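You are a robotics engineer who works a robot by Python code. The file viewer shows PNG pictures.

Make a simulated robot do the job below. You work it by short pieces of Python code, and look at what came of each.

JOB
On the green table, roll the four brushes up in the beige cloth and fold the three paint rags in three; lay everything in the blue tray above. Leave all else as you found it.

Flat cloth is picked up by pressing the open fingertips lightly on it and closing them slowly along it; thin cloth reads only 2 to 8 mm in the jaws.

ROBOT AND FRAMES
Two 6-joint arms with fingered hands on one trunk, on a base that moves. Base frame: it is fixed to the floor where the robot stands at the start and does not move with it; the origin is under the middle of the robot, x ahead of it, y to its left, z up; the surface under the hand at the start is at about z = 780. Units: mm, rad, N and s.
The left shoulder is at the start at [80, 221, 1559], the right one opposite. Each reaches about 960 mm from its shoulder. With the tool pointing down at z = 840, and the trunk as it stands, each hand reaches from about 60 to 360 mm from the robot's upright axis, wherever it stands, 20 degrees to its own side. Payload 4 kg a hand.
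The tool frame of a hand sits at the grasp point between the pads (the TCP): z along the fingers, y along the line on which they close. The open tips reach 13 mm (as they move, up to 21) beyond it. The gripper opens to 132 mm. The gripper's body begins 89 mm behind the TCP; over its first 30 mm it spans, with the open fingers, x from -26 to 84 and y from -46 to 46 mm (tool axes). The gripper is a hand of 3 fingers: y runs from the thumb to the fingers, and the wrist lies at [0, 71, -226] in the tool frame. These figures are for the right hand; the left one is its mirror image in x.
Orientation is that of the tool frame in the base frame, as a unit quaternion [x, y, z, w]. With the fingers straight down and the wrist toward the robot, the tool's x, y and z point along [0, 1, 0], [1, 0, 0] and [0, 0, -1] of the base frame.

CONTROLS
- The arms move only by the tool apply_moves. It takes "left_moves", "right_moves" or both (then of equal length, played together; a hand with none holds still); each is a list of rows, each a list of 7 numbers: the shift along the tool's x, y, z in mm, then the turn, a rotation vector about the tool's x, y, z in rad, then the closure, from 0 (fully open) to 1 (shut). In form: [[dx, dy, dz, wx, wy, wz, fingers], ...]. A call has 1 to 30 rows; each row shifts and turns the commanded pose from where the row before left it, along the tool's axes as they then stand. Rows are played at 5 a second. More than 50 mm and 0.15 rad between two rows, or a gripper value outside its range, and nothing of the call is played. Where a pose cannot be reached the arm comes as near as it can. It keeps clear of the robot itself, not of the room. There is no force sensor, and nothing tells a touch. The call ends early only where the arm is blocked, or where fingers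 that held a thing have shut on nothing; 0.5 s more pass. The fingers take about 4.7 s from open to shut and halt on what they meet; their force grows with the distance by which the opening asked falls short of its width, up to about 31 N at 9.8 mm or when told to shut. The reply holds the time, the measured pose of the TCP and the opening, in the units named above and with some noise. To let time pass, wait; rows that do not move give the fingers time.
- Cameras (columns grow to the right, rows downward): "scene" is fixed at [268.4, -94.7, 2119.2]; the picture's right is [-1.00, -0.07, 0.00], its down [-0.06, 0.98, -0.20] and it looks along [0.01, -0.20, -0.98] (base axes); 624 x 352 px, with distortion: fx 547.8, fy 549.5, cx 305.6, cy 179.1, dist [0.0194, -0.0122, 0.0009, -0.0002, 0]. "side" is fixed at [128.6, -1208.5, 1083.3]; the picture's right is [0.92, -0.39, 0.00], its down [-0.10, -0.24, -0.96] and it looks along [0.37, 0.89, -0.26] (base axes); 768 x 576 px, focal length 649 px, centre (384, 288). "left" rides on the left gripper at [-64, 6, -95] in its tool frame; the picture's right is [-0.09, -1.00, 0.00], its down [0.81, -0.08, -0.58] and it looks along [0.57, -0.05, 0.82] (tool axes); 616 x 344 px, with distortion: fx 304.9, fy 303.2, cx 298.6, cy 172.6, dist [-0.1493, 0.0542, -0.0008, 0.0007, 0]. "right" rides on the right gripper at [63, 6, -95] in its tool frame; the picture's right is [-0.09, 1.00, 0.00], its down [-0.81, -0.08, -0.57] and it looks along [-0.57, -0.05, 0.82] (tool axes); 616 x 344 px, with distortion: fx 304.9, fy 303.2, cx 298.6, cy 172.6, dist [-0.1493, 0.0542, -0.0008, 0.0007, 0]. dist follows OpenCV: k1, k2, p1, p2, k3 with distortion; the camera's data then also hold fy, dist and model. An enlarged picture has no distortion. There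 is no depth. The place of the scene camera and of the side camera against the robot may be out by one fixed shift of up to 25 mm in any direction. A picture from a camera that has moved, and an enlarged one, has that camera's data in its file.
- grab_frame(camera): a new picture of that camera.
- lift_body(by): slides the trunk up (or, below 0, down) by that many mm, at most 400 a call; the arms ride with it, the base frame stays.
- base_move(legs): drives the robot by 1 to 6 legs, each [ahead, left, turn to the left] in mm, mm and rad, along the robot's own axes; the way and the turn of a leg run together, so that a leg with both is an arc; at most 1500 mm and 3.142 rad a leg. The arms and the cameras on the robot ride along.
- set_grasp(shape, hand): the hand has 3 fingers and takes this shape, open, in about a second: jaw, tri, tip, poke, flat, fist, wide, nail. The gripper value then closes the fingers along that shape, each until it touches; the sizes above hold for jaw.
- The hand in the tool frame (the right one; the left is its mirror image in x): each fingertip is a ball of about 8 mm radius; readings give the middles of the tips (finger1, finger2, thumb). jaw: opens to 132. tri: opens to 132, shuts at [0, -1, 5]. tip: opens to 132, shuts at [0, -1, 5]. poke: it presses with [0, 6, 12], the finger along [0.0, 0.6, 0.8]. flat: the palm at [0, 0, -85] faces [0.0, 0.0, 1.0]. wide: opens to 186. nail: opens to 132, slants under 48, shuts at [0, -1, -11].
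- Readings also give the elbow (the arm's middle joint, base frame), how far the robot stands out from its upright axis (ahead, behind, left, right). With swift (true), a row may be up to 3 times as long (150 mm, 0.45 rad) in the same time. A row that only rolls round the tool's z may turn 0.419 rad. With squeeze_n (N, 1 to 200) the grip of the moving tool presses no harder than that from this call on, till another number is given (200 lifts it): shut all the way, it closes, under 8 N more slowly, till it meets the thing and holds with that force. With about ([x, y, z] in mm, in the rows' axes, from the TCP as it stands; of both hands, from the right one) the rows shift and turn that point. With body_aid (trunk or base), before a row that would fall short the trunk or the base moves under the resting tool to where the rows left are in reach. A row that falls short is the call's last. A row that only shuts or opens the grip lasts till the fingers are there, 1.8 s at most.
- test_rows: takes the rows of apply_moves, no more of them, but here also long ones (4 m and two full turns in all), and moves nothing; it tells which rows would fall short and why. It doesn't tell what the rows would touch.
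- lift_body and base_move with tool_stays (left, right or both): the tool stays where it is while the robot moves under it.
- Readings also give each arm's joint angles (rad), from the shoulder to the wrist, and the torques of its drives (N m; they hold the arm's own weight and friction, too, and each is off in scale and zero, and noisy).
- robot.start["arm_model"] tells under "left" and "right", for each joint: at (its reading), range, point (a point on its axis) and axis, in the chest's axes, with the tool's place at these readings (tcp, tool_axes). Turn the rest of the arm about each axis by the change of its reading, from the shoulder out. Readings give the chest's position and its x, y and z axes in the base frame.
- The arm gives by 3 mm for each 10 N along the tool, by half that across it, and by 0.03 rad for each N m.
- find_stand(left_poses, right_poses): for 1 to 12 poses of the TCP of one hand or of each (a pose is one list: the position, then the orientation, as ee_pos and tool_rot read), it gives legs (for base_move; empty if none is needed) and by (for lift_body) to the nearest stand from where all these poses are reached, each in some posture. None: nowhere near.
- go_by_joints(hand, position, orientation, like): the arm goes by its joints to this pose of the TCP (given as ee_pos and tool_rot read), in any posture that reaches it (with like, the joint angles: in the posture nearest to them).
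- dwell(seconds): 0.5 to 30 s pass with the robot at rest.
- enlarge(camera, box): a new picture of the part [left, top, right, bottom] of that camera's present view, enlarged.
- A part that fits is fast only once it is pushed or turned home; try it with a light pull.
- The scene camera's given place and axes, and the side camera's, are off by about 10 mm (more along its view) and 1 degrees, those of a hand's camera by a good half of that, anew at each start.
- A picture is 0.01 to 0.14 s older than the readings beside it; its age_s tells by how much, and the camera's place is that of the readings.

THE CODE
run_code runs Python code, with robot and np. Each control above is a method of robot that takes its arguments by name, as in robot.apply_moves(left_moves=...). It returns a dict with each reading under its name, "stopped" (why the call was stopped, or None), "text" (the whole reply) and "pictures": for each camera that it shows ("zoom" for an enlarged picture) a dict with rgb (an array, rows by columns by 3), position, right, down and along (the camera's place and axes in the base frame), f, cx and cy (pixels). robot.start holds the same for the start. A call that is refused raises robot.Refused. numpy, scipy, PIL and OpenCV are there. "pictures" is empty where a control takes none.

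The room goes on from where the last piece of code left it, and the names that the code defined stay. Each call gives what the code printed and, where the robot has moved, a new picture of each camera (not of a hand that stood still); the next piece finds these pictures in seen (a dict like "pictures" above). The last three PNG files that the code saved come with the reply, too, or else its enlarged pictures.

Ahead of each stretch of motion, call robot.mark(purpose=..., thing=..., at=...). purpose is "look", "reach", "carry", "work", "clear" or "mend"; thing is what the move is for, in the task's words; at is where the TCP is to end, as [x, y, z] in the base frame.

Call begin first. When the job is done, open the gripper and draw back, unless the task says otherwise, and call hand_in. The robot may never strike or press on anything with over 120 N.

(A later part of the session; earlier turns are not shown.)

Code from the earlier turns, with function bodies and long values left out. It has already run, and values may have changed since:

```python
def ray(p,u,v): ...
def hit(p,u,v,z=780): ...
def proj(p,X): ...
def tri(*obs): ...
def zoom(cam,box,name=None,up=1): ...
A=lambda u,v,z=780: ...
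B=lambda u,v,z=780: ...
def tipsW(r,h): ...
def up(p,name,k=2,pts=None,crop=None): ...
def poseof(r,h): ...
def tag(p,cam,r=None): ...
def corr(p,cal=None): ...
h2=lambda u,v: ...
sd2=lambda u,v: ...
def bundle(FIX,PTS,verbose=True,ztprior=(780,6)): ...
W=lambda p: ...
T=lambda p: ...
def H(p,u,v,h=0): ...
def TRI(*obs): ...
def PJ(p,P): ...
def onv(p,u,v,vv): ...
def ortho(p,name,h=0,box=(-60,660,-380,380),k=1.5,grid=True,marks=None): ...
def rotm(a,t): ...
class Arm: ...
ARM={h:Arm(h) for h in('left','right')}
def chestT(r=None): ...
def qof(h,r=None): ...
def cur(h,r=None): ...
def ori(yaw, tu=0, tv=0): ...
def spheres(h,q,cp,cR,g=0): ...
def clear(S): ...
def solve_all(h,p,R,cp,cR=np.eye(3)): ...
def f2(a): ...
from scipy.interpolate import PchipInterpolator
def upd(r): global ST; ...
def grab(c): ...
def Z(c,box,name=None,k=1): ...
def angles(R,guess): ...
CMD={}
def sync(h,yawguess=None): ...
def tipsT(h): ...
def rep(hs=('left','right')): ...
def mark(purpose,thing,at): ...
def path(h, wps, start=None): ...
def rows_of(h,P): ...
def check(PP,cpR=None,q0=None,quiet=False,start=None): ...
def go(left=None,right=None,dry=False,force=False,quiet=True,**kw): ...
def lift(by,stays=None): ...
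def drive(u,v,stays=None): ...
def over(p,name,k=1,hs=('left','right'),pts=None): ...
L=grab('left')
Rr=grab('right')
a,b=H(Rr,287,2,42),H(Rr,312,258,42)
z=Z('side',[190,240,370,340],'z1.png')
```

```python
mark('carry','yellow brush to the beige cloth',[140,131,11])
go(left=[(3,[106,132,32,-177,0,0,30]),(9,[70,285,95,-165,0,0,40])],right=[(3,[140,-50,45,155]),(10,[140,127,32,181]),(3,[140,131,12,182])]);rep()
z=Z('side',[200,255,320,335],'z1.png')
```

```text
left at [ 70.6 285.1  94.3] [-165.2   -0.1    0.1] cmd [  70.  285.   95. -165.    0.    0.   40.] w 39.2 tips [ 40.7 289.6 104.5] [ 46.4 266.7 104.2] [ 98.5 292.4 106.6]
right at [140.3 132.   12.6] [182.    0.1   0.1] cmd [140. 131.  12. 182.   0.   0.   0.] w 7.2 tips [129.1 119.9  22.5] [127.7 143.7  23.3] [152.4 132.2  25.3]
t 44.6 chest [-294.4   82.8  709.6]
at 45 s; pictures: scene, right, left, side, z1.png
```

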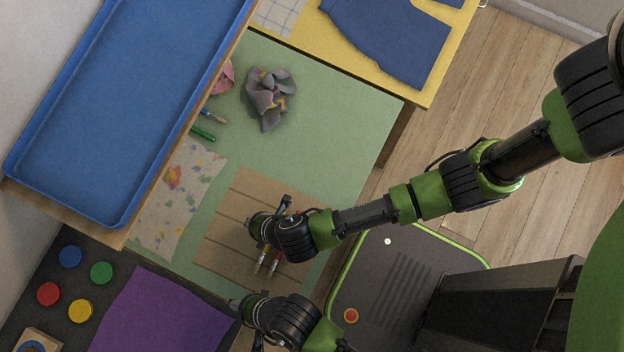

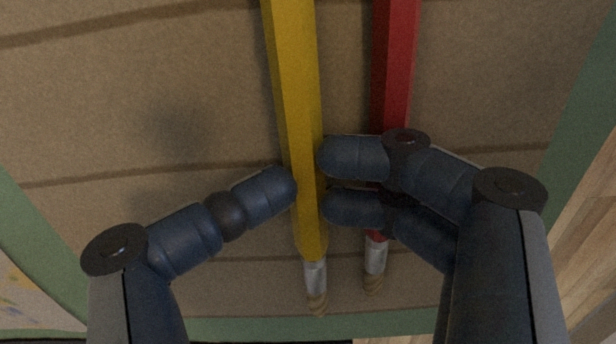

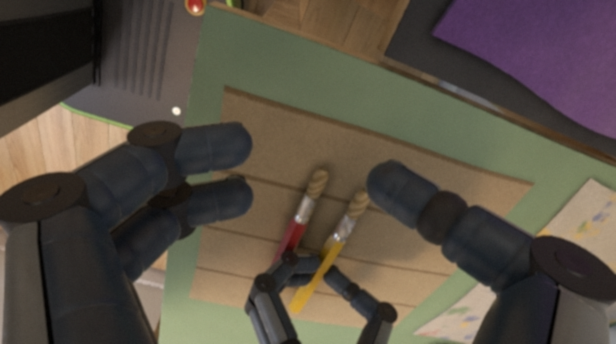

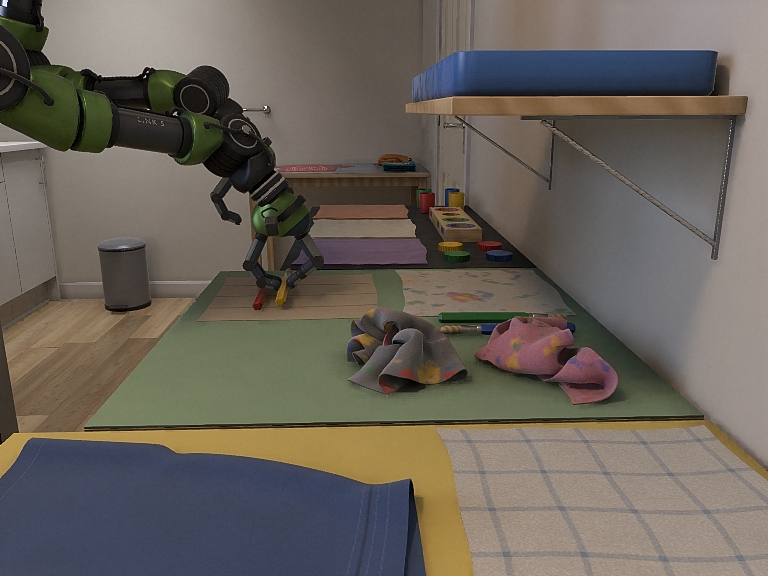

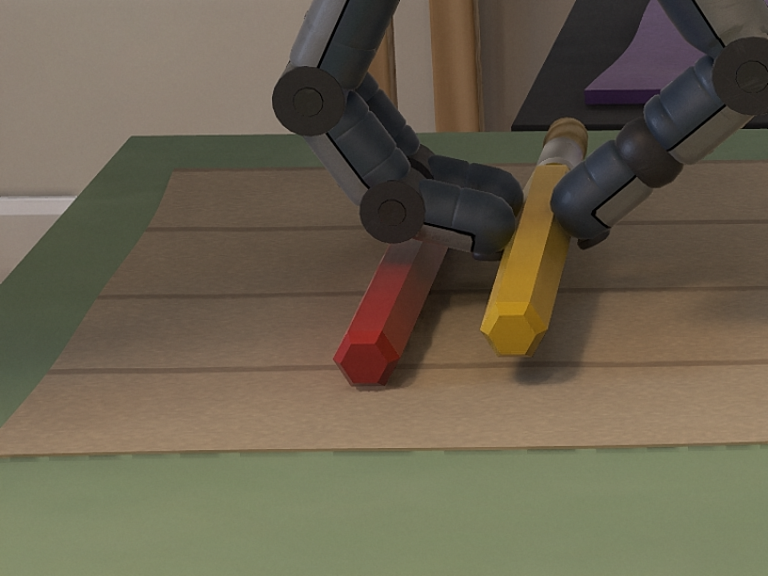

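```python
mark('clear','yellow brush',[140,131,40])
go(right=[(1,[None]*6+[22])])
mark('reach','green brush',[440,-17,4])
go(right=[(3,[142,128,38,179,0,0,26]),(15,[300,-10,55,92,18,6,28])]);rep()
lift(-140,'both');rep()
z=Z('side',[200,255,320,335],'z1.png')
Rr=grab('right');ortho(Rr,'z2.png',h=7,box=(300,600,-200,100),k=3);
```

```text
right n 18 step 21 0.151 unreach [] margin [1.11 1.21 1.07 2.09 0.59 0.81] |q5|min 0.92 dq 0.11 clear 56 knuckle/table @0 qend [-0.39 0.31 1.11 -0.67 -1.42 -0.99]
arms 54 wrist/wrist @2
Traceback (most recent call last):
  File "code29", line 5, in <module>
    go(right=[(3,[142,128,38,179,0,0,26]),(15,[300,-10,55,92,18,6,28])]);rep()
    ~~^^^^^^^^^^^^^^^^^^^^^^^^^^^^^^^^^^^^^^^^^^^^^^^^^^^^^^^^^^^^^^^^^^
  File "code10", line 70, in go
    if not ok and not force: raise Exception('check failed')
                             ^^^^^^^^^^^^^^^^^^^^^^^^^^^^^^^
Exception: check failed
at 46 s; pictures: scene, right, side
```

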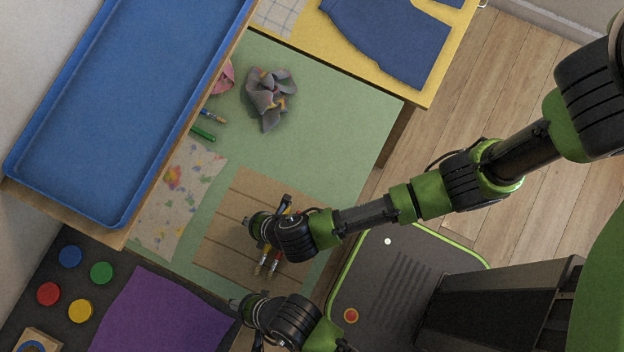

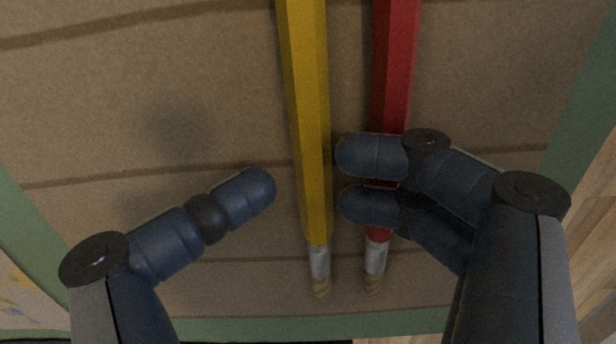

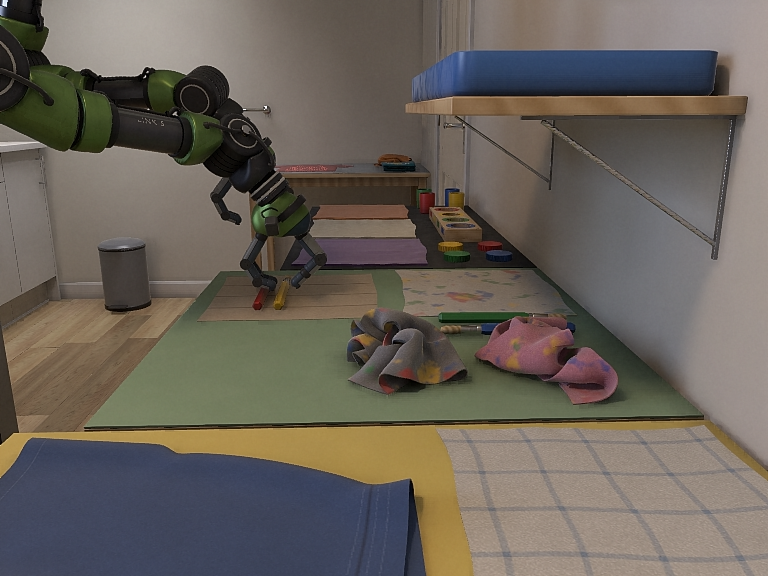

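```python
def steps(h,P):
    st=np.vstack([CMD[h],P])
    return max(np.linalg.norm(np.diff(st[:,:3],axis=0),axis=1).max()/49,max((ori(*a[3:6]).inv()*ori(*b[3:6])).magnitude() for a,b in zip(st[:-1],st[1:]))/.148)
def path(h,wps,start=None,k=1.0):
    X=[np.array(CMD[h] if start is None else start,float)];t=[0]
    for n,w in wps:
        w=list(w)+[None]*(7-len(w))
        X.append(np.array([a if a is not None else b for a,b in zip(w,X[-1])],float));t.append(t[-1]+n)
    X=np.array(X)
    f=PchipInterpolator([-1]+t+[t[-1]+1],np.vstack([X[0],X,X[-1]]))
    N=int(np.ceil(t[-1]*k-1e-6))
    return f(np.arange(1,N+1)*t[-1]/N)
def go(left=None,right=None,dry=False,force=False,quiet=True,**kw):
    k=1.0
    while True:
        PP={h:(path(h,w,k=k) if isinstance(w,list) else w) for h,w in(('left',left),('right',right)) if w is not None}
        if max(steps(h,P) for h,P in PP.items())<=1 or k>2.5: break
        k+=.04
    n=max(len(P) for P in PP.values())
    PP={h:np.vstack([P]+[P[-1:]]*(n-len(P))) for h,P in PP.items()}
    ok,qe=check(PP,quiet=quiet and not dry)
    if dry: return PP
    if not ok and not force: raise Exception('check failed')
    for i in range(0,n,30):
        r=upd(robot.apply_moves(**{h+'_moves':rows_of(h,P[i:i+30]).tolist() for h,P in PP.items()},**kw))
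        for h,P in PP.items(): CMD[h]=P[i:i+30][-1].copy()
        if r.get('stopped'):
            for h in ARM: sync(h)
            rep();raise Exception('stopped')
    return r
go(right=[(3,[142,128,38,179,0,0,26]),(15,[300,-10,55,92,18,6,28])]);rep()
lift(-140,'both');rep()
z=Z('side',[200,255,320,335],'z1.png')
Rr=grab('right');ortho(Rr,'z2.png',h=7,box=(300,600,-200,100),k=3);
```

```text
left at [ 70.5 285.   94.4] [-165.2   -0.1    0.1] cmd [  70.  285.   95. -165.    0.    0.   40.] w 39.2 tips [ 40.5 289.4 104.6] [ 46.3 266.5 104.3] [ 98.4 292.2 106.7]
right at [300.6  -9.6  55.2] [91.9 17.9  6.1] cmd [300. -10.  55.  92.  18.   6.  28.] w 26.8 tips [285.4  11.5  63.9] [308.2  10.1  70.2] [298.3 -33.4  62.7]
t 50.0 chest [-293.6   82.6  709.6]
left at [ 70.7 285.3  95.2] [-165.2   -0.1    0.2] cmd [  70.7  285.3   95.2 -165.2   -0.1    0.2   40. ] w 39.2 tips [ 40.7 289.7 105.3] [ 46.5 266.8 105.1] [ 98.5 292.5 107.5]
right at [300.3  -9.3  56.2] [91.8 18.   6.1] cmd [300.3  -9.3  56.2  91.8  18.    6.1  28. ] w 26.8 tips [285.1  11.8  64.9] [307.9  10.4  71.2] [297.9 -33.1  63.7]
t 52.7 chest [-293.8   82.5  570. ]
at 53 s; pictures: scene, right, side, z1.png, z2.png
```

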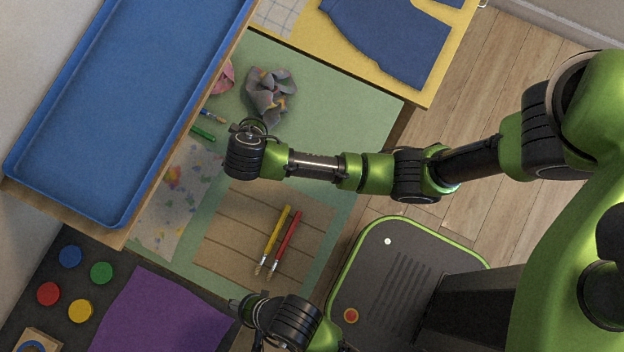

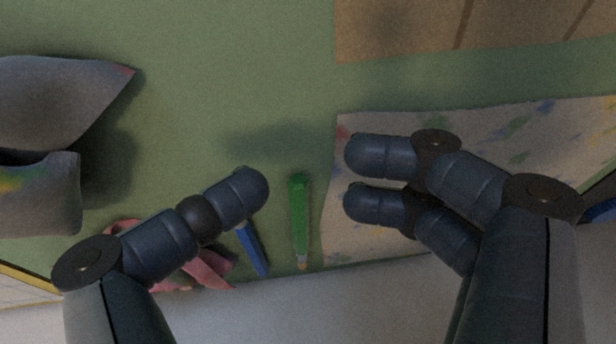

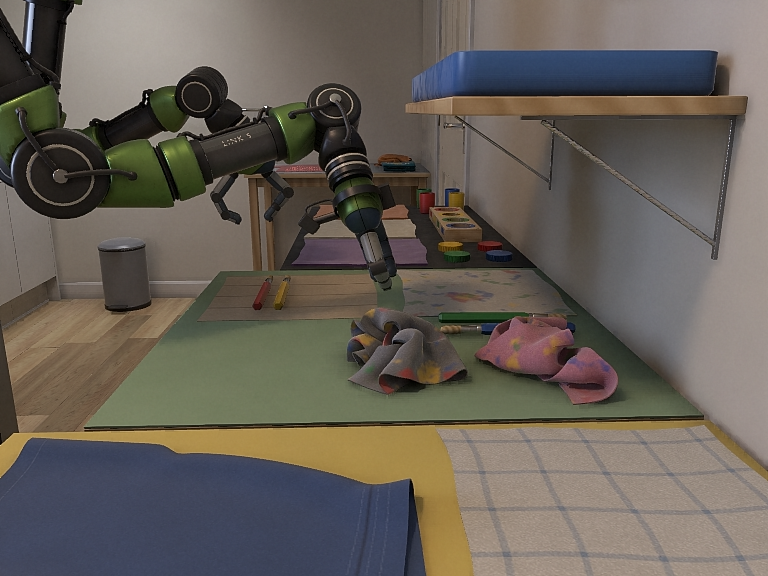

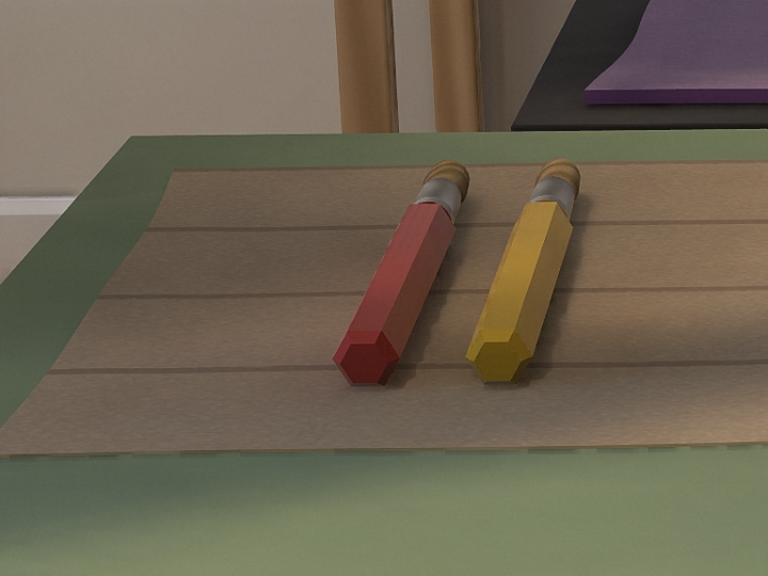

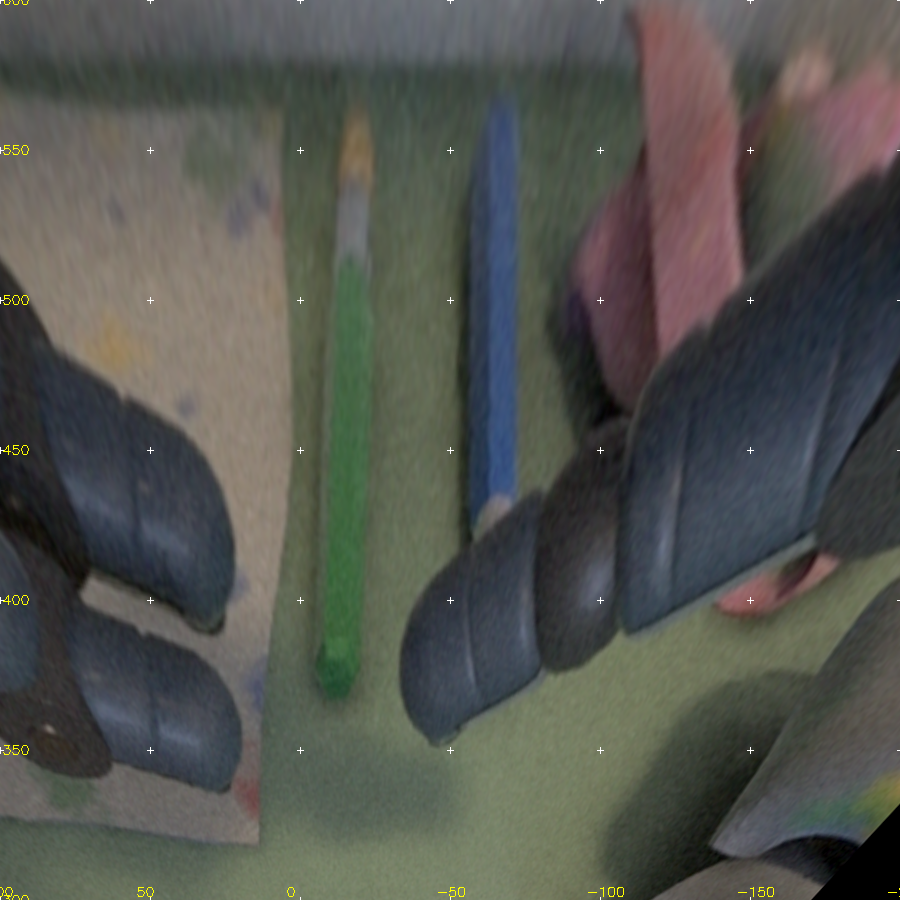

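```python
go(right=[(6,[425,-18,22,88,20,6,25]),(3,[444,-18,4,88,20,6,25])],quiet=False)
go(right=[(1,[None]*6+[8])],squeeze_n=5);rep(['right'])
z=Z('side',[320,60,540,340],'z1.png')
```

```text
right n 9 step 30 0.018 unreach [] margin [1.48 1.41 0.60 2.19 0.27 1.76] |q5|min 1.35 dq 0.15 clear -18 wrist/shelf @4 qend [-0.30 0.75 0.63 -0.67 -1.35 -0.98]
arms 198 palm/wrist @0
Traceback (most recent call last):
  File "code31", line 2, in <module>
    go(right=[(6,[425,-18,22,88,20,6,25]),(3,[444,-18,4,88,20,6,25])],quiet=False)
    ~~^^^^^^^^^^^^^^^^^^^^^^^^^^^^^^^^^^^^^^^^^^^^^^^^^^^^^^^^^^^^^^^^^^^^^^^^^^^^
  File "code30", line 24, in go
    if not ok and not force: raise Exception('check failed')
                             ^^^^^^^^^^^^^^^^^^^^^^^^^^^^^^^
Exception: check failed
at 53 s; pictures: none, as the robot has not moved
```

```python
for tu,tv,u in((24,6,444),(24,6,425),(27,7,440),(24,0,430)):
    print(tu,tv,u);go(right=[(5,[u-60,-16,20,88,tu+3,tv,25]),(4,[u,-18,5,88,tu,tv,25])],dry=True)
```

```text
24 6 444
right n 9 step 24 0.050 unreach [] margin [1.48 1.45 0.71 2.16 0.28 1.77] |q5|min 1.34 dq 0.14 clear 9 wrist/shelf @6 qend [-0.30 0.68 0.75 -0.69 -1.34 -0.95]
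arms 195 palm/wrist @0
24 6 425
right n 9 step 20 0.050 unreach [] margin [1.48 1.44 0.86 2.16 0.28 1.77] |q5|min 1.40 dq 0.13 clear 11 wrist/shelf @8 qend [-0.31 0.60 0.89 -0.69 -1.40 -0.98]
arms 194 palm/wrist @0
27 7 440
right n 9 step 23 0.065 unreach [] margin [1.48 1.44 0.81 2.16 0.28 1.77] |q5|min 1.33 dq 0.13 clear 14 wrist/shelf @7 qend [-0.31 0.62 0.85 -0.69 -1.33 -0.93]
arms 194 palm/wrist @0
24 0 430
right n 9 step 21 0.055 unreach [] margin [1.47 1.44 0.74 2.06 0.27 1.77] |q5|min 1.40 dq 0.14 clear 15 wrist/shelf @7 qend [-0.35 0.66 0.77 -0.79 -1.40 -0.93]
arms 191 palm/wrist @1
at 53 s; pictures: none, as the robot has not moved
```

```python
go(right=[(5,[378,-16,20,88,28,7,25]),(4,[436,-18,5,88,25,7,25])],quiet=False)
go(right=[(1,[None]*6+[8])],squeeze_n=5);rep(['right'])
z=Z('side',[320,60,540,340],'z1.png')
```

```text
right n 9 step 23 0.056 unreach [] margin [1.48 1.44 0.81 2.17 0.28 1.77] |q5|min 1.36 dq 0.13 clear 11 wrist/shelf @7 qend [-0.30 0.63 0.84 -0.68 -1.36 -0.96]
arms 195 palm/wrist @0
right at [435.8 -18.3   3.9] [87.9 25.1  6.9] cmd [436. -18.   5.  88.  25.   7.   8.] w 11.8 tips [420.6  -5.4  11.2] [441.8  -7.8  21. ] [430.2 -33.   14.3]
t 56.1 chest [-293.3   82.6  570. ]
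at 56 s; pictures: scene, right, side, z1.png
```

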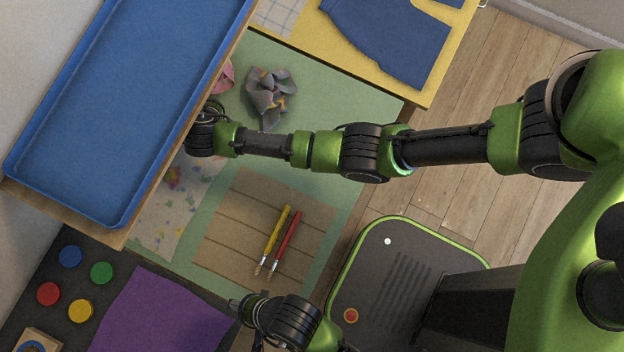

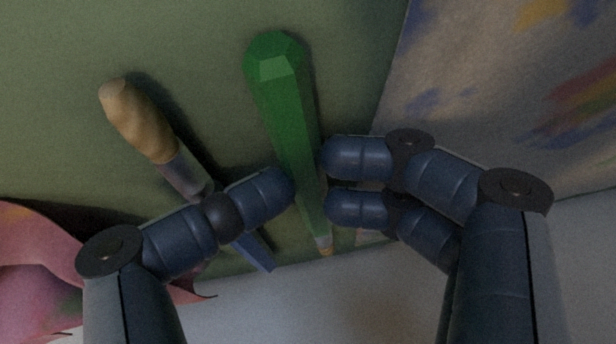

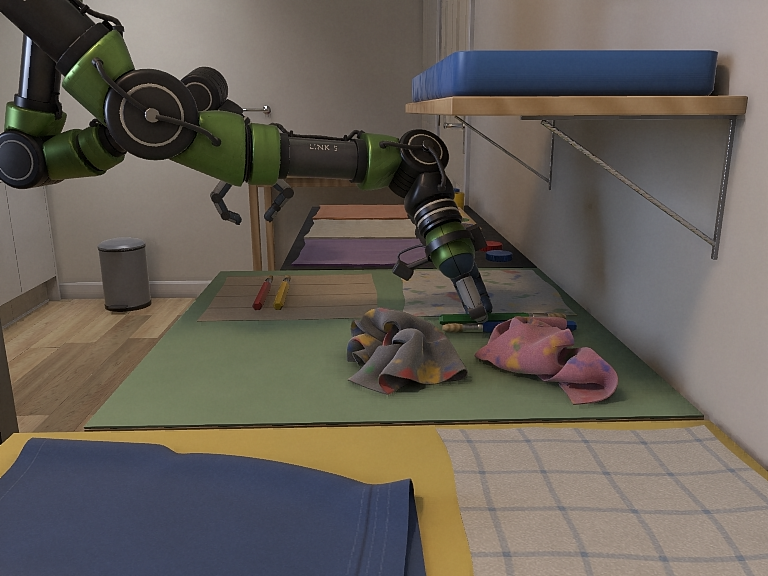

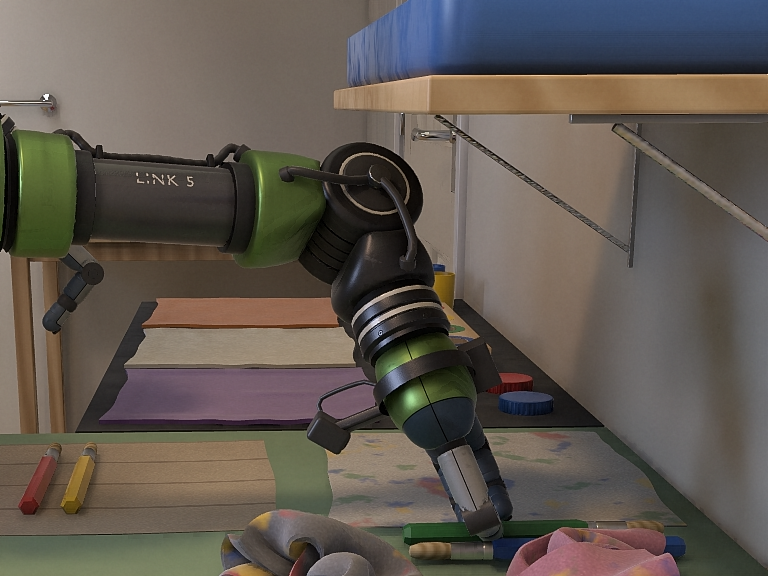

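```python
mark('carry','green brush',[272,-16,-1])
go(right=[(6,[360,-17,4,88,23,7]),(8,[272,-16,-1.5,88,0,0])],quiet=False);rep(['right'])
go(right=[(1,[None]*6+[0])],squeeze_n=5);rep(['right'])
```

```text
right n 14 step 17 0.075 unreach [] margin [1.48 1.51 0.84 2.19 0.14 1.72] |q5|min 1.37 dq 0.08 clear 12 wrist/shelf @0 qend [-0.39 0.42 1.20 -0.66 -1.87 -1.29]
arms 199 palm/fore @13
right at [271.8 -15.8   0.9] [88.2  0.1 -0.1] cmd [272.  -16.   -1.5  88.    0.    0.    8. ] w 9.6 tips [260.4  -2.2  12.5] [283.8  -3.3  12.6] [271.7 -28.3  13.9]
t 59.5 chest [-294.4   82.7  570. ]
right at [271.6 -15.7   1. ] [88.2  0.  -0.2] cmd [272.  -16.   -1.5  88.    0.    0.    0. ] w 9.6 tips [260.2  -2.   12.5] [283.7  -3.1  12.7] [271.6 -28.1  14. ]
t 60.1 chest [-294.3   82.8  570. ]
at 60 s; pictures: scene, right, side
```

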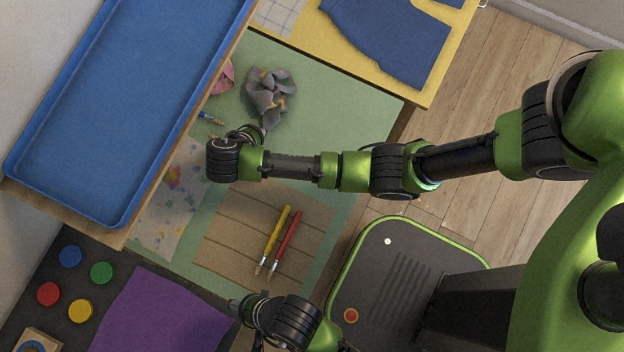

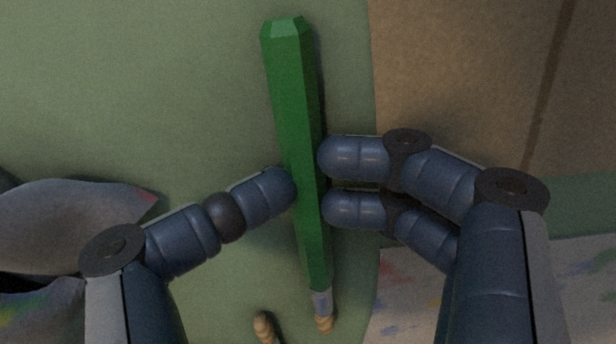

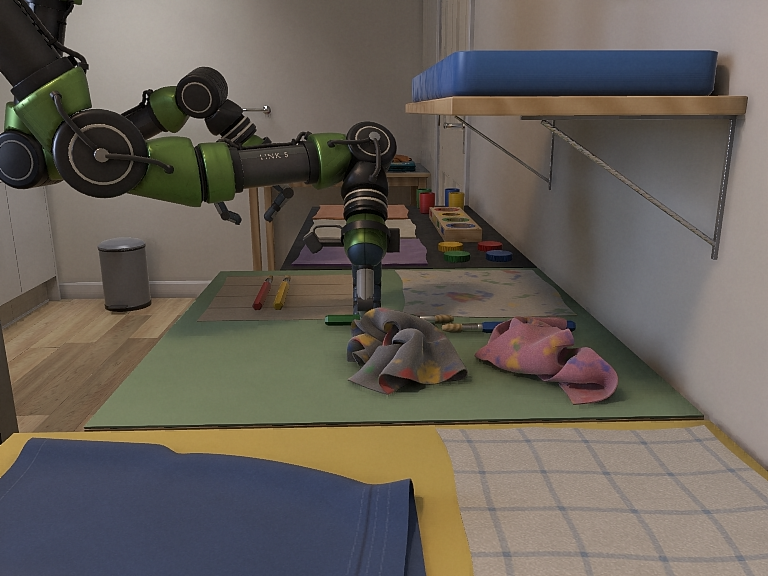

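```python
go(right=[(1,[None]*6+[20])]);rep(['right'])
go(right=[(1,[None]*6+[0])],squeeze_n=5);rep(['right'])
go(right=[(5,[266,-14,33])]);rep(['right'])
Rr=grab('right')
z=Z('scene',[230,180,340,290]);ortho(z,'z1.png',h=8,box=(60,200,20,260),k=4);
```

```text
right at [271.7 -16.5  -1.9] [88.2 -0.1 -0.2] cmd [272.  -16.   -1.5  88.    0.    0.   20. ] w 20.6 tips [260.6   2.    9.5] [284.8   0.6   9.3] [271.9 -34.8  11.6]
t 61.4 chest [-293.7   82.7  570. ]
right at [271.9 -16.6  -1.4] [88.2 -0.1 -0.2] cmd [272.  -16.   -1.5  88.    0.    0.    0. ] w 12.0 tips [259.8  -3.2   9.3] [284.6  -3.2   9.9] [271.8 -32.3  12.8]
t 62.5 chest [-293.8   82.5  570. ]
right at [266.  -14.8  32. ] [88.2 -0.1 -0.2] cmd [266. -14.  33.  88.   0.   0.   0.] w 8.6 tips [254.7  -2.2  43.1] [277.6  -3.   43.1] [265.7 -27.9  45.5]
t 63.9 chest [-293.7   82.7  570. ]
at 64 s; pictures: scene, right, side, z1.png
```

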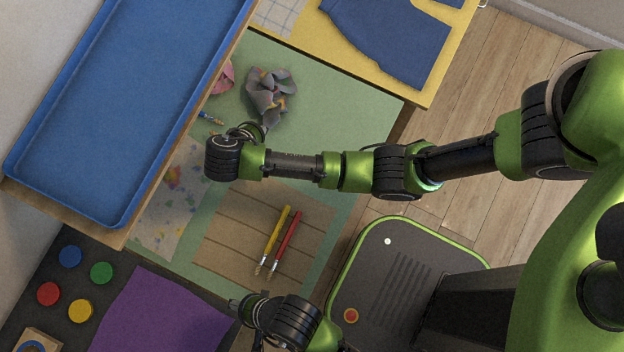

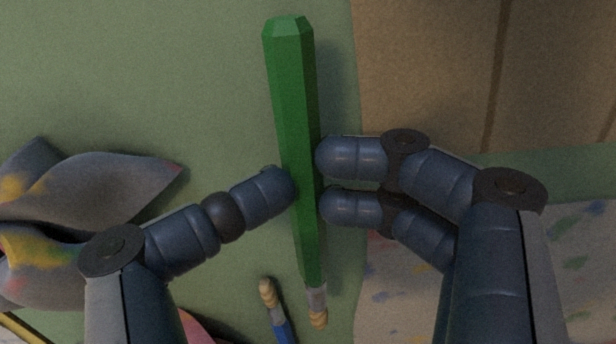

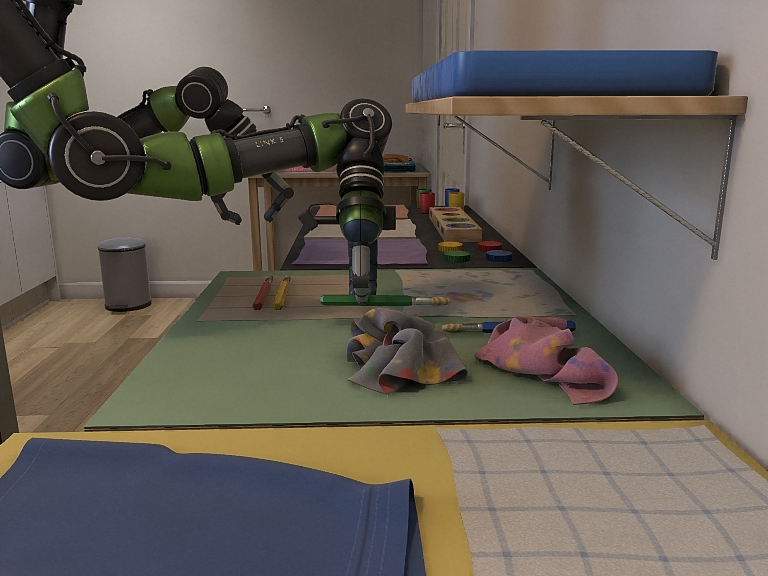

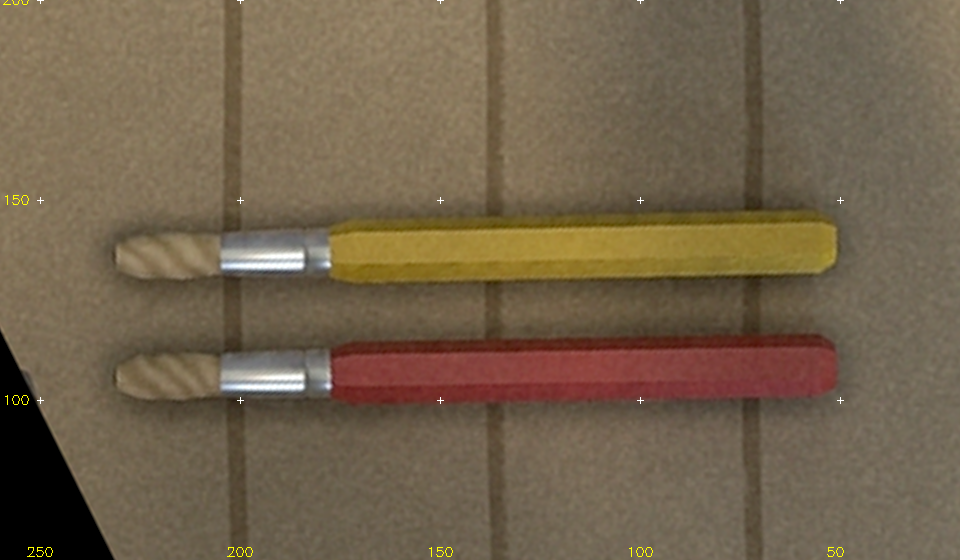

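```python
a,b=H(Rr,288,20,39),H(Rr,315,285,39);ang=np.degrees(np.arctan2(b[1]-a[1],b[0]-a[0]));print(a,b,ang)
off=266-a[0];yaw=88.2+(90.9-ang);print(off,yaw)
mark('carry','green brush to the beige cloth',[123,51+off,15])
go(right=[(15,[126,48+off,38,yaw-3]),(4,[122.7,51+off,15,yaw])],quiet=False);rep(['right'])
z=Z('side',[220,265,310,325],'z1.png')
```

```text
[209.1 -13.5  39. ] [336.4 -18.7  39. ] -2.326772960735367
56.949022181885766 181.42677296073538
right n 20 step 17 0.145 unreach [] margin [1.12 1.12 0.67 2.15 0.05 0.58] |q5|min 1.28 dq 0.09 clear 34 wrist/shelf @0 qend [-0.75 -0.03 1.85 -0.45 -1.28 -2.42]
arms 63 wrist/wrist @15
right at [122.  106.9  14.5] [181.7  -0.   -0.3] cmd [122.7 107.9  15.  181.4   0.    0.    0. ] w 8.4 tips [110.2  94.9  25.7] [109.5 117.8  25.7] [134.8 107.6  26.5]
t 68.4 chest [-294.6   82.6  570. ]
at 68 s; pictures: scene, right, side, z1.png
```

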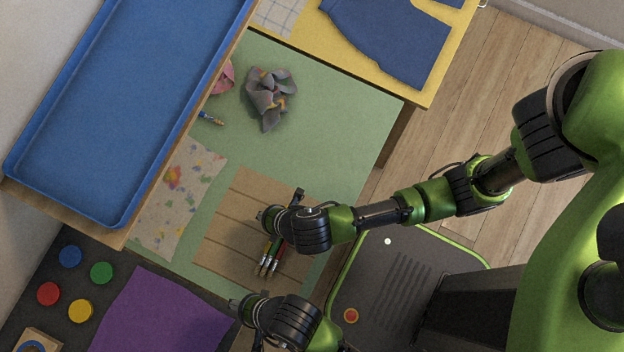

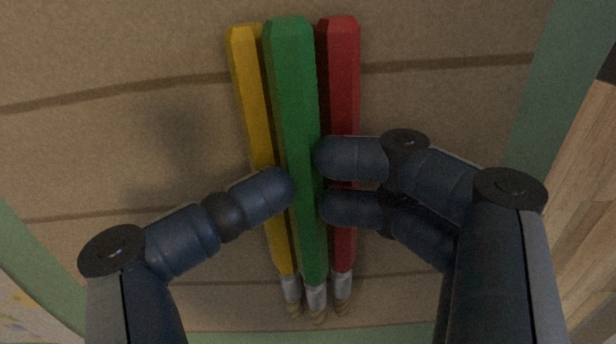

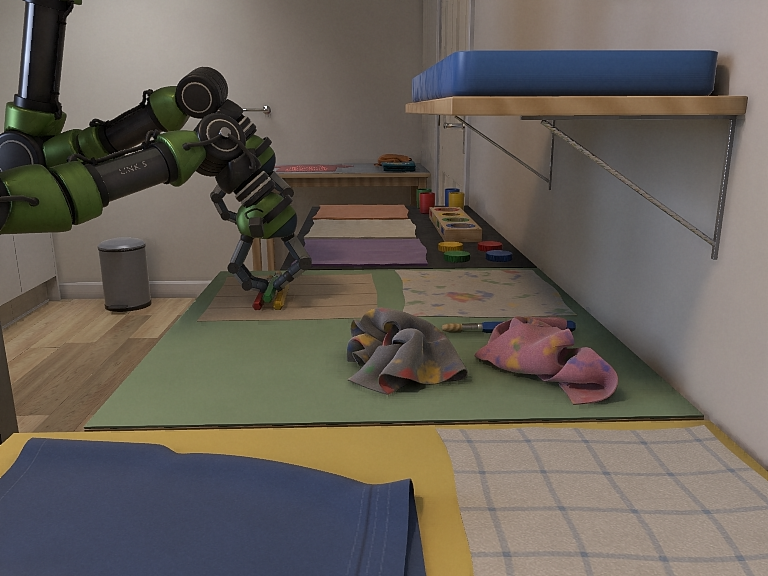

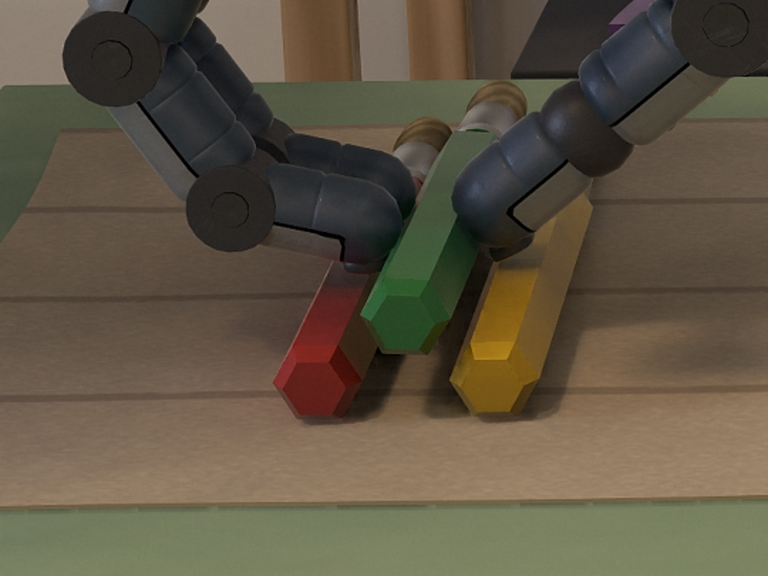

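```python
mark('clear','green brush',[123,108,40])
go(right=[(1,[None]*6+[22])])
mark('reach','blue brush',[472,-65,6])
go(right=[(3,[126,105,40,178,0,0,25]),(14,[300,-15,40,105,24,6,25]),(5,[405,-48,24,90,33,8,25]),(4,[462,-64,18,90,32,8,25])],quiet=False);rep(['right'])
Rr=grab('right');ortho(Rr,'z2.png',h=7,box=(400,600,-170,30),k=4);
z=Z('side',[220,265,310,325],'z1.png')
```

```text
right n 26 step 24 0.123 unreach [] margin [1.12 1.12 0.67 2.09 0.50 0.58] |q5|min 1.23 dq 0.10 clear 11 wrist/shelf @24 qend [-0.22 0.58 0.92 -0.71 -1.23 -0.97]
arms 61 wrist/wrist @2
right at [462.2 -64.   17.2] [90.1 31.9  8.2] cmd [462. -64.  18.  90.  32.   8.  25.] w 24.4 tips [447.1 -44.6  23.1] [467.2 -45.8  34.7] [456.2 -87.   24.4]
t 75.3 chest [-293.3   82.4  570. ]
at 75 s; pictures: scene, right, side, z2.png, z1.png
```

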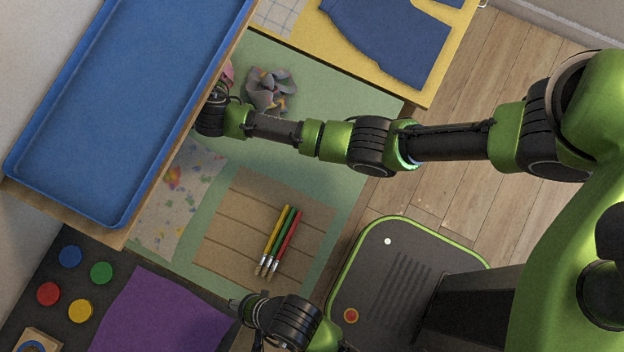

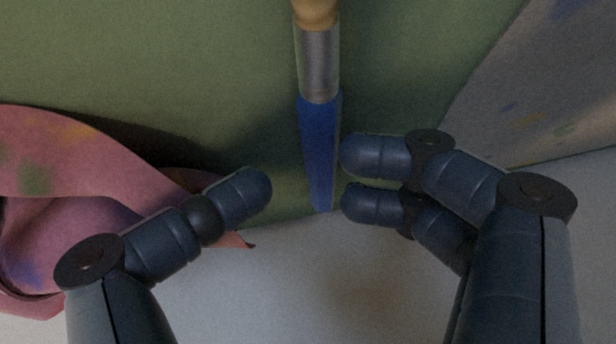

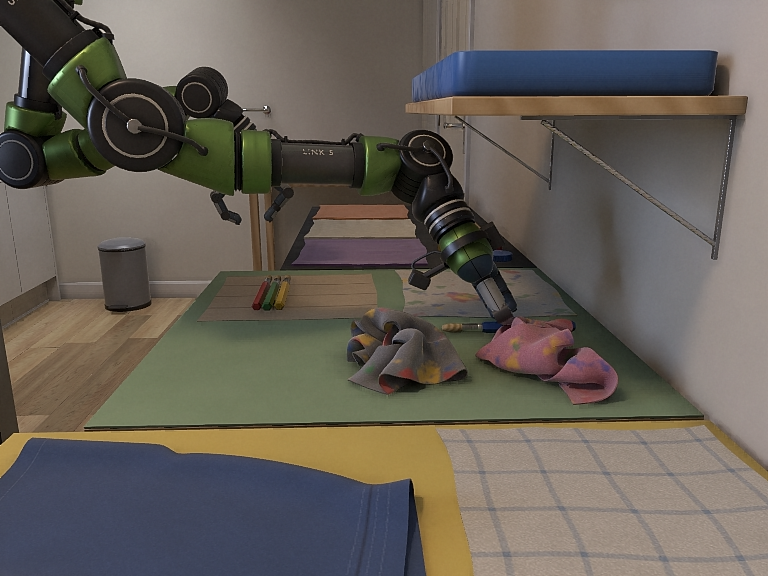

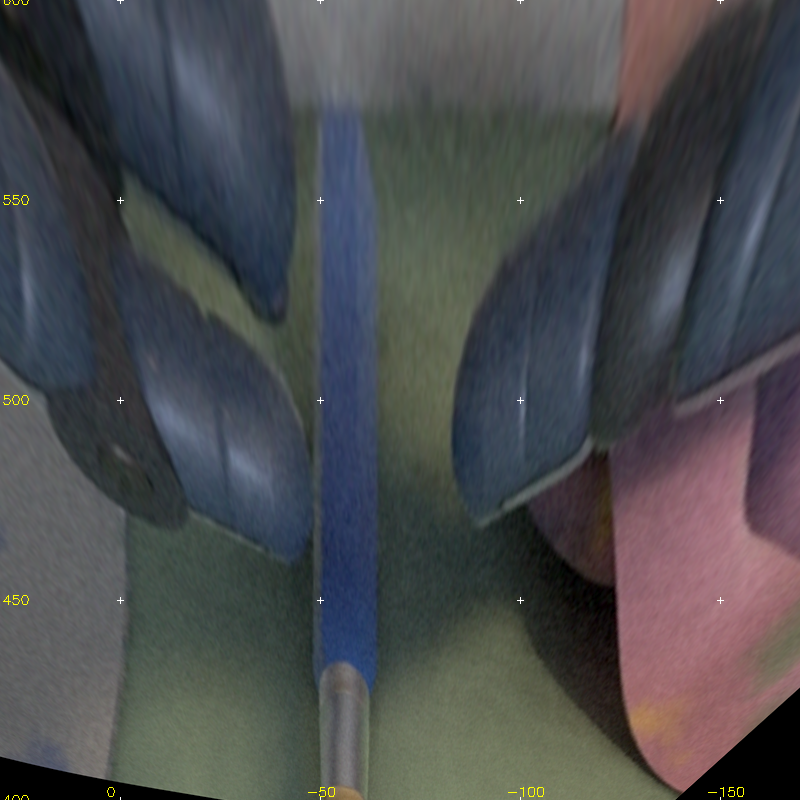

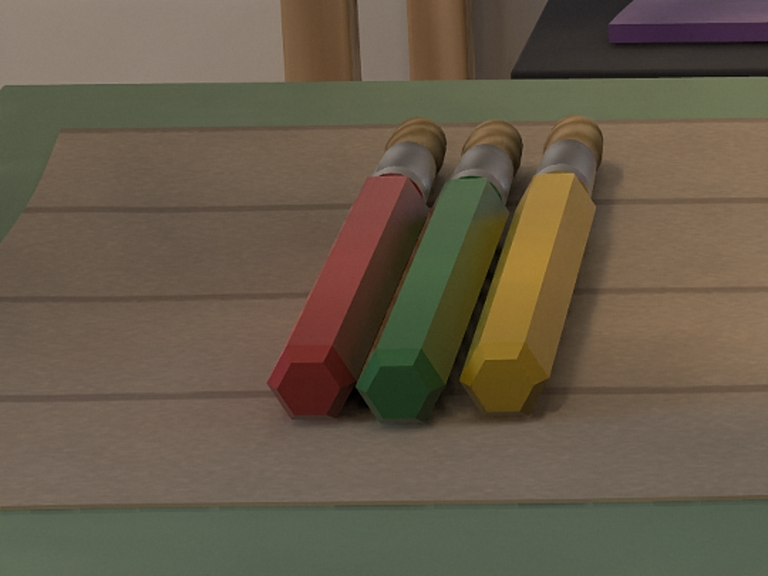

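```python
go(right=[(2,[470,-56,16,90,31,8,25]),(2,[477,-55,6.5,90,30,8,25])],quiet=False)
go(right=[(1,[None]*6+[8])],squeeze_n=5);rep(['right'])
mark('carry','blue brush',[272,-20,-1])
go(right=[(7,[375,-32,5,90,26,8]),(8,[272,-20,-1.5,89,0,0])],quiet=False);rep(['right'])
```

```text
right n 4 step 7 0.011 unreach [] margin [1.63 1.48 0.68 2.14 0.78 2.04] |q5|min 1.18 dq 0.07 clear 11 wrist/shelf @0 qend [-0.23 0.69 0.71 -0.72 -1.18 -0.92]
arms 228 wrist/upper @3
right at [477.1 -55.2   6.3] [90.2 29.8  8. ] cmd [477.  -55.    6.5  90.   30.    8.    8. ] w 9.2 tips [460.4 -42.7  11.6] [481.8 -46.3  24.4] [469.8 -69.6  15.6]
t 77.8 chest [-293.2   82.4  570. ]
right n 15 step 20 0.084 unreach [] margin [1.48 1.49 0.71 2.14 0.15 1.69] |q5|min 1.19 dq 0.10 clear 18 wrist/shelf @2 qend [-0.38 0.41 1.22 -0.67 -1.86 -1.31]
arms 201 palm/fore @14
right at [272.7 -20.2   1.3] [89.3 -0.   0.1] cmd [272.  -20.   -1.5  89.    0.    0.    8. ] w 10.0 tips [260.2  -8.   11.9] [285.   -8.8  13.4] [272.9 -32.2  15.1]
t 81.3 chest [-294.1   82.7  570. ]
at 81 s; pictures: scene, right, side
```

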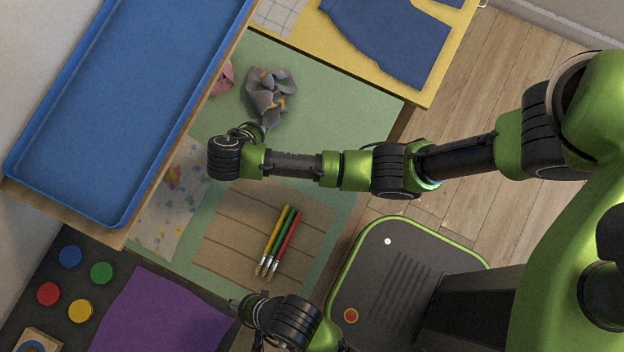

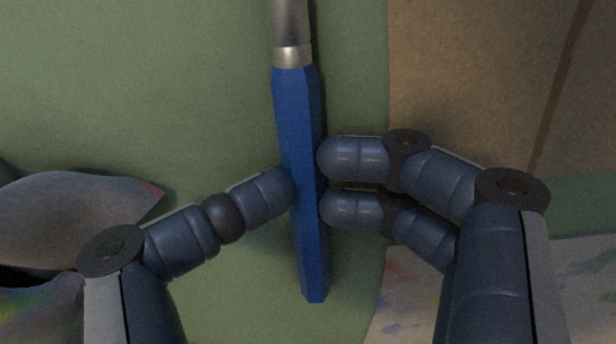

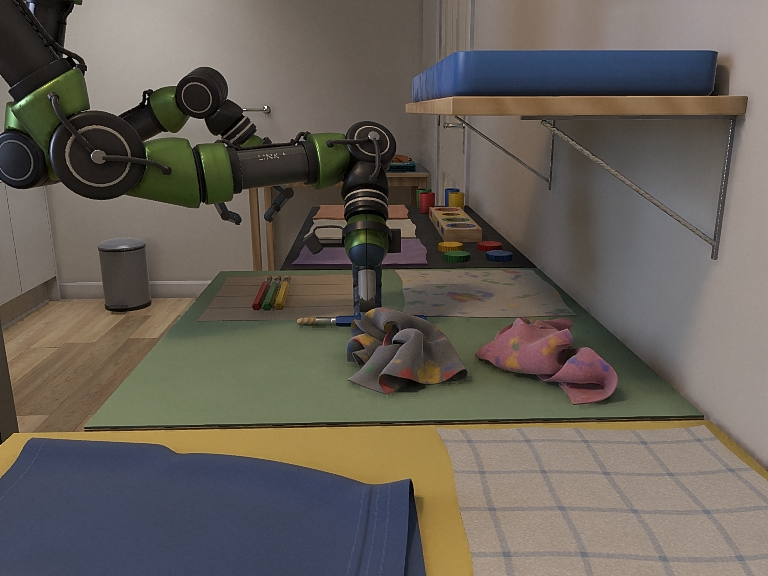

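```python
go(right=[(1,[None]*6+[20])])
go(right=[(1,[None]*6+[0])],squeeze_n=5);rep(['right'])
go(right=[(5,[266,-18,35])]);rep(['right'])
Rr=grab('right');up(Rr,'z2.png',2)
z=Z('scene',[230,180,340,290]);ortho(z,'z1.png',h=8,box=(60,200,20,260),k=4);
```

```text
right at [272.3 -20.7  -1.2] [89.3 -0.1 -0. ] cmd [272.  -20.   -1.5  89.    0.    0.    0. ] w 12.0 tips [260.2  -7.1   9.7] [284.6  -7.3   9.6] [271.7 -34.5  11.4]
t 83.7 chest [-293.6   82.6  570. ]
right at [265.8 -18.9  34.6] [89.3 -0.2 -0. ] cmd [266. -18.  35.  89.   0.   0.   0.] w 7.6 tips [253.5  -6.5  46. ] [278.5  -7.6  45.9] [265.9 -31.2  47. ]
t 85.1 chest [-293.7   82.6  570. ]
at 85 s; pictures: scene, right, side, z2.png, z1.png
```

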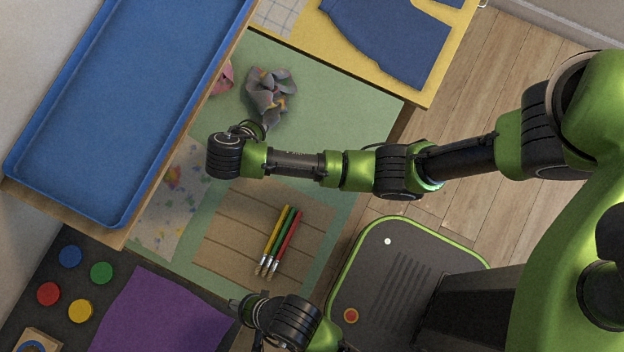

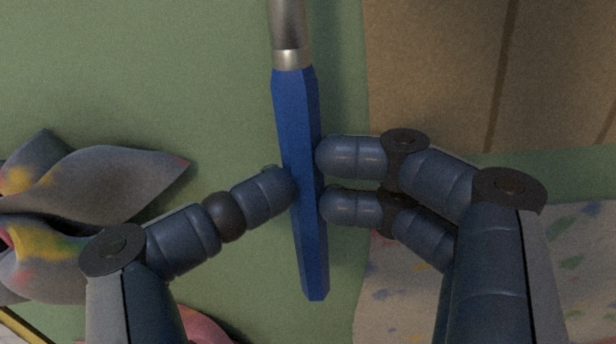

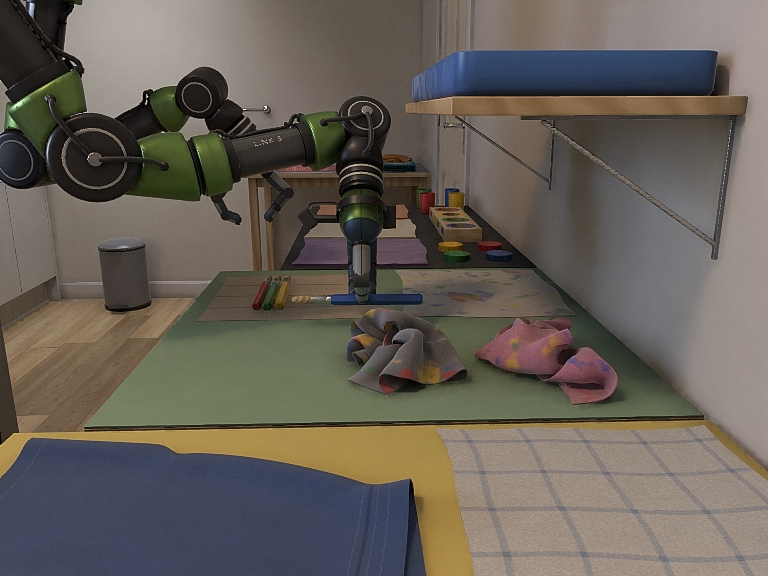

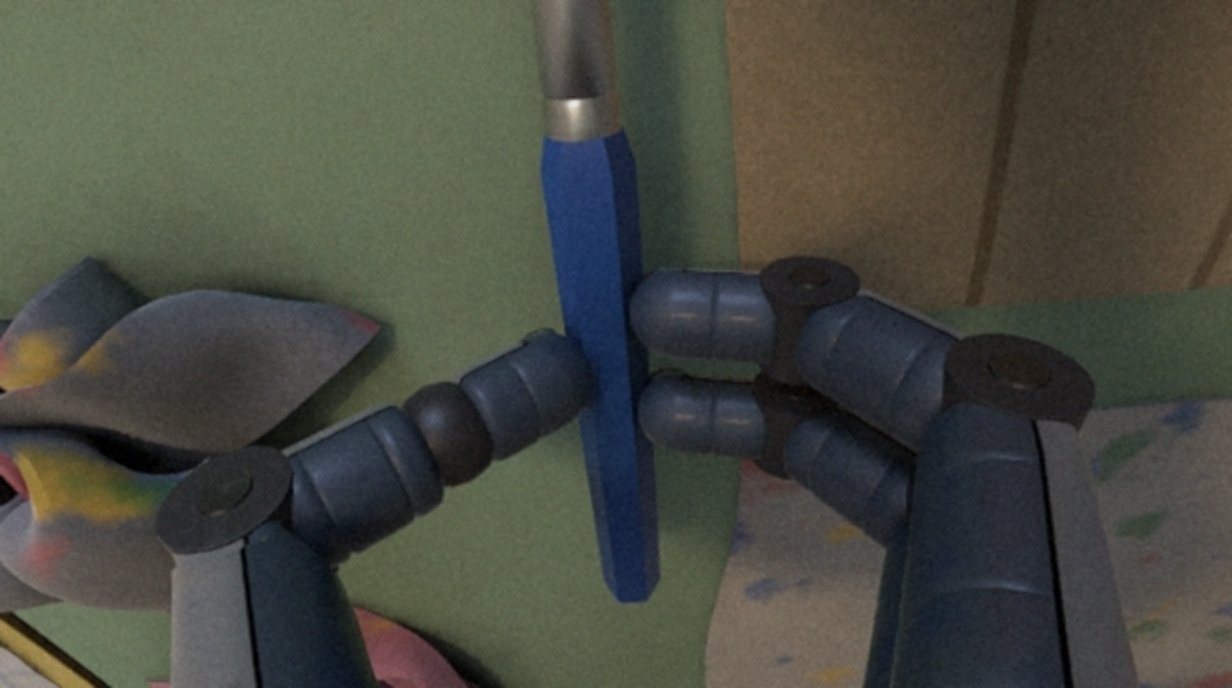

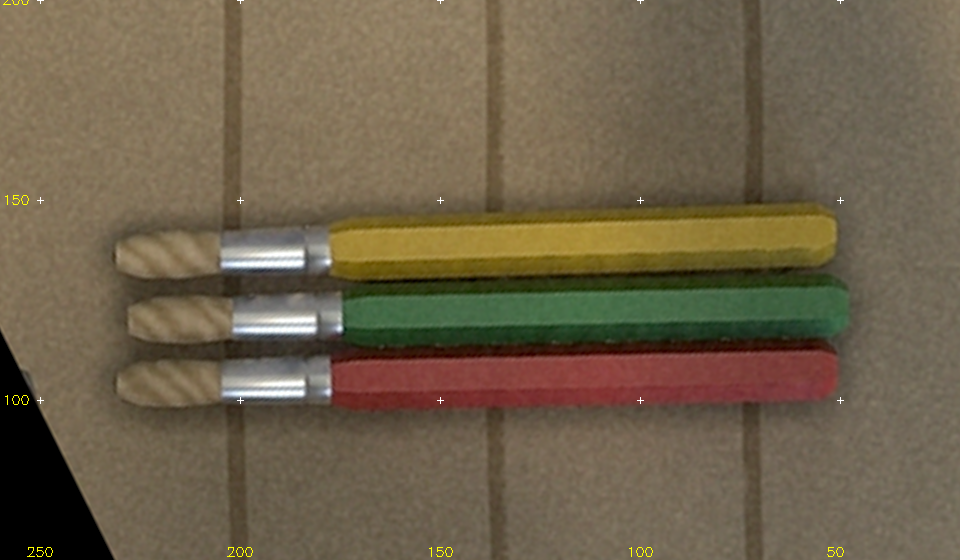

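```python
a,b=H(Rr,292,72,41),H(Rr,316,297,41);ang=np.degrees(np.arctan2(b[1]-a[1],b[0]-a[0]));print(a,b,ang)
off=b[0]-265.8;yaw=89.3+(91.1-ang);print(off,yaw)
vv=228-off
mark('carry','blue brush to the beige cloth',[114,vv,16])
go(right=[(15,[118,vv-3,40,yaw-3]),(4,[114,vv+.5,17,yaw])],quiet=False);rep(['right'])
z=Z('side',[220,265,310,325],'z1.png')
```

```text
[224.5 -19.6  41. ] [348.7 -21.7  41. ] -0.9520279117726851
82.85013641429487 181.35202791177267
right n 20 step 20 0.143 unreach [] margin [1.03 1.17 0.72 2.14 0.06 0.65] |q5|min 1.32 dq 0.08 clear 35 wrist/shelf @0 qend [-0.84 0.02 1.80 -0.49 -1.32 -2.34]
arms 30 wrist/wrist @15
right at [113.5 143.8  17.1] [181.5   0.1  -0.2] cmd [114.  145.6  17.  181.4   0.    0.    0. ] w 7.6 tips [101.5 131.   28.5] [101.7 156.   28.4] [125.7 144.4  29.5]
t 89.6 chest [-294.6   82.7  570. ]
at 90 s; pictures: scene, right, side, z1.png
```

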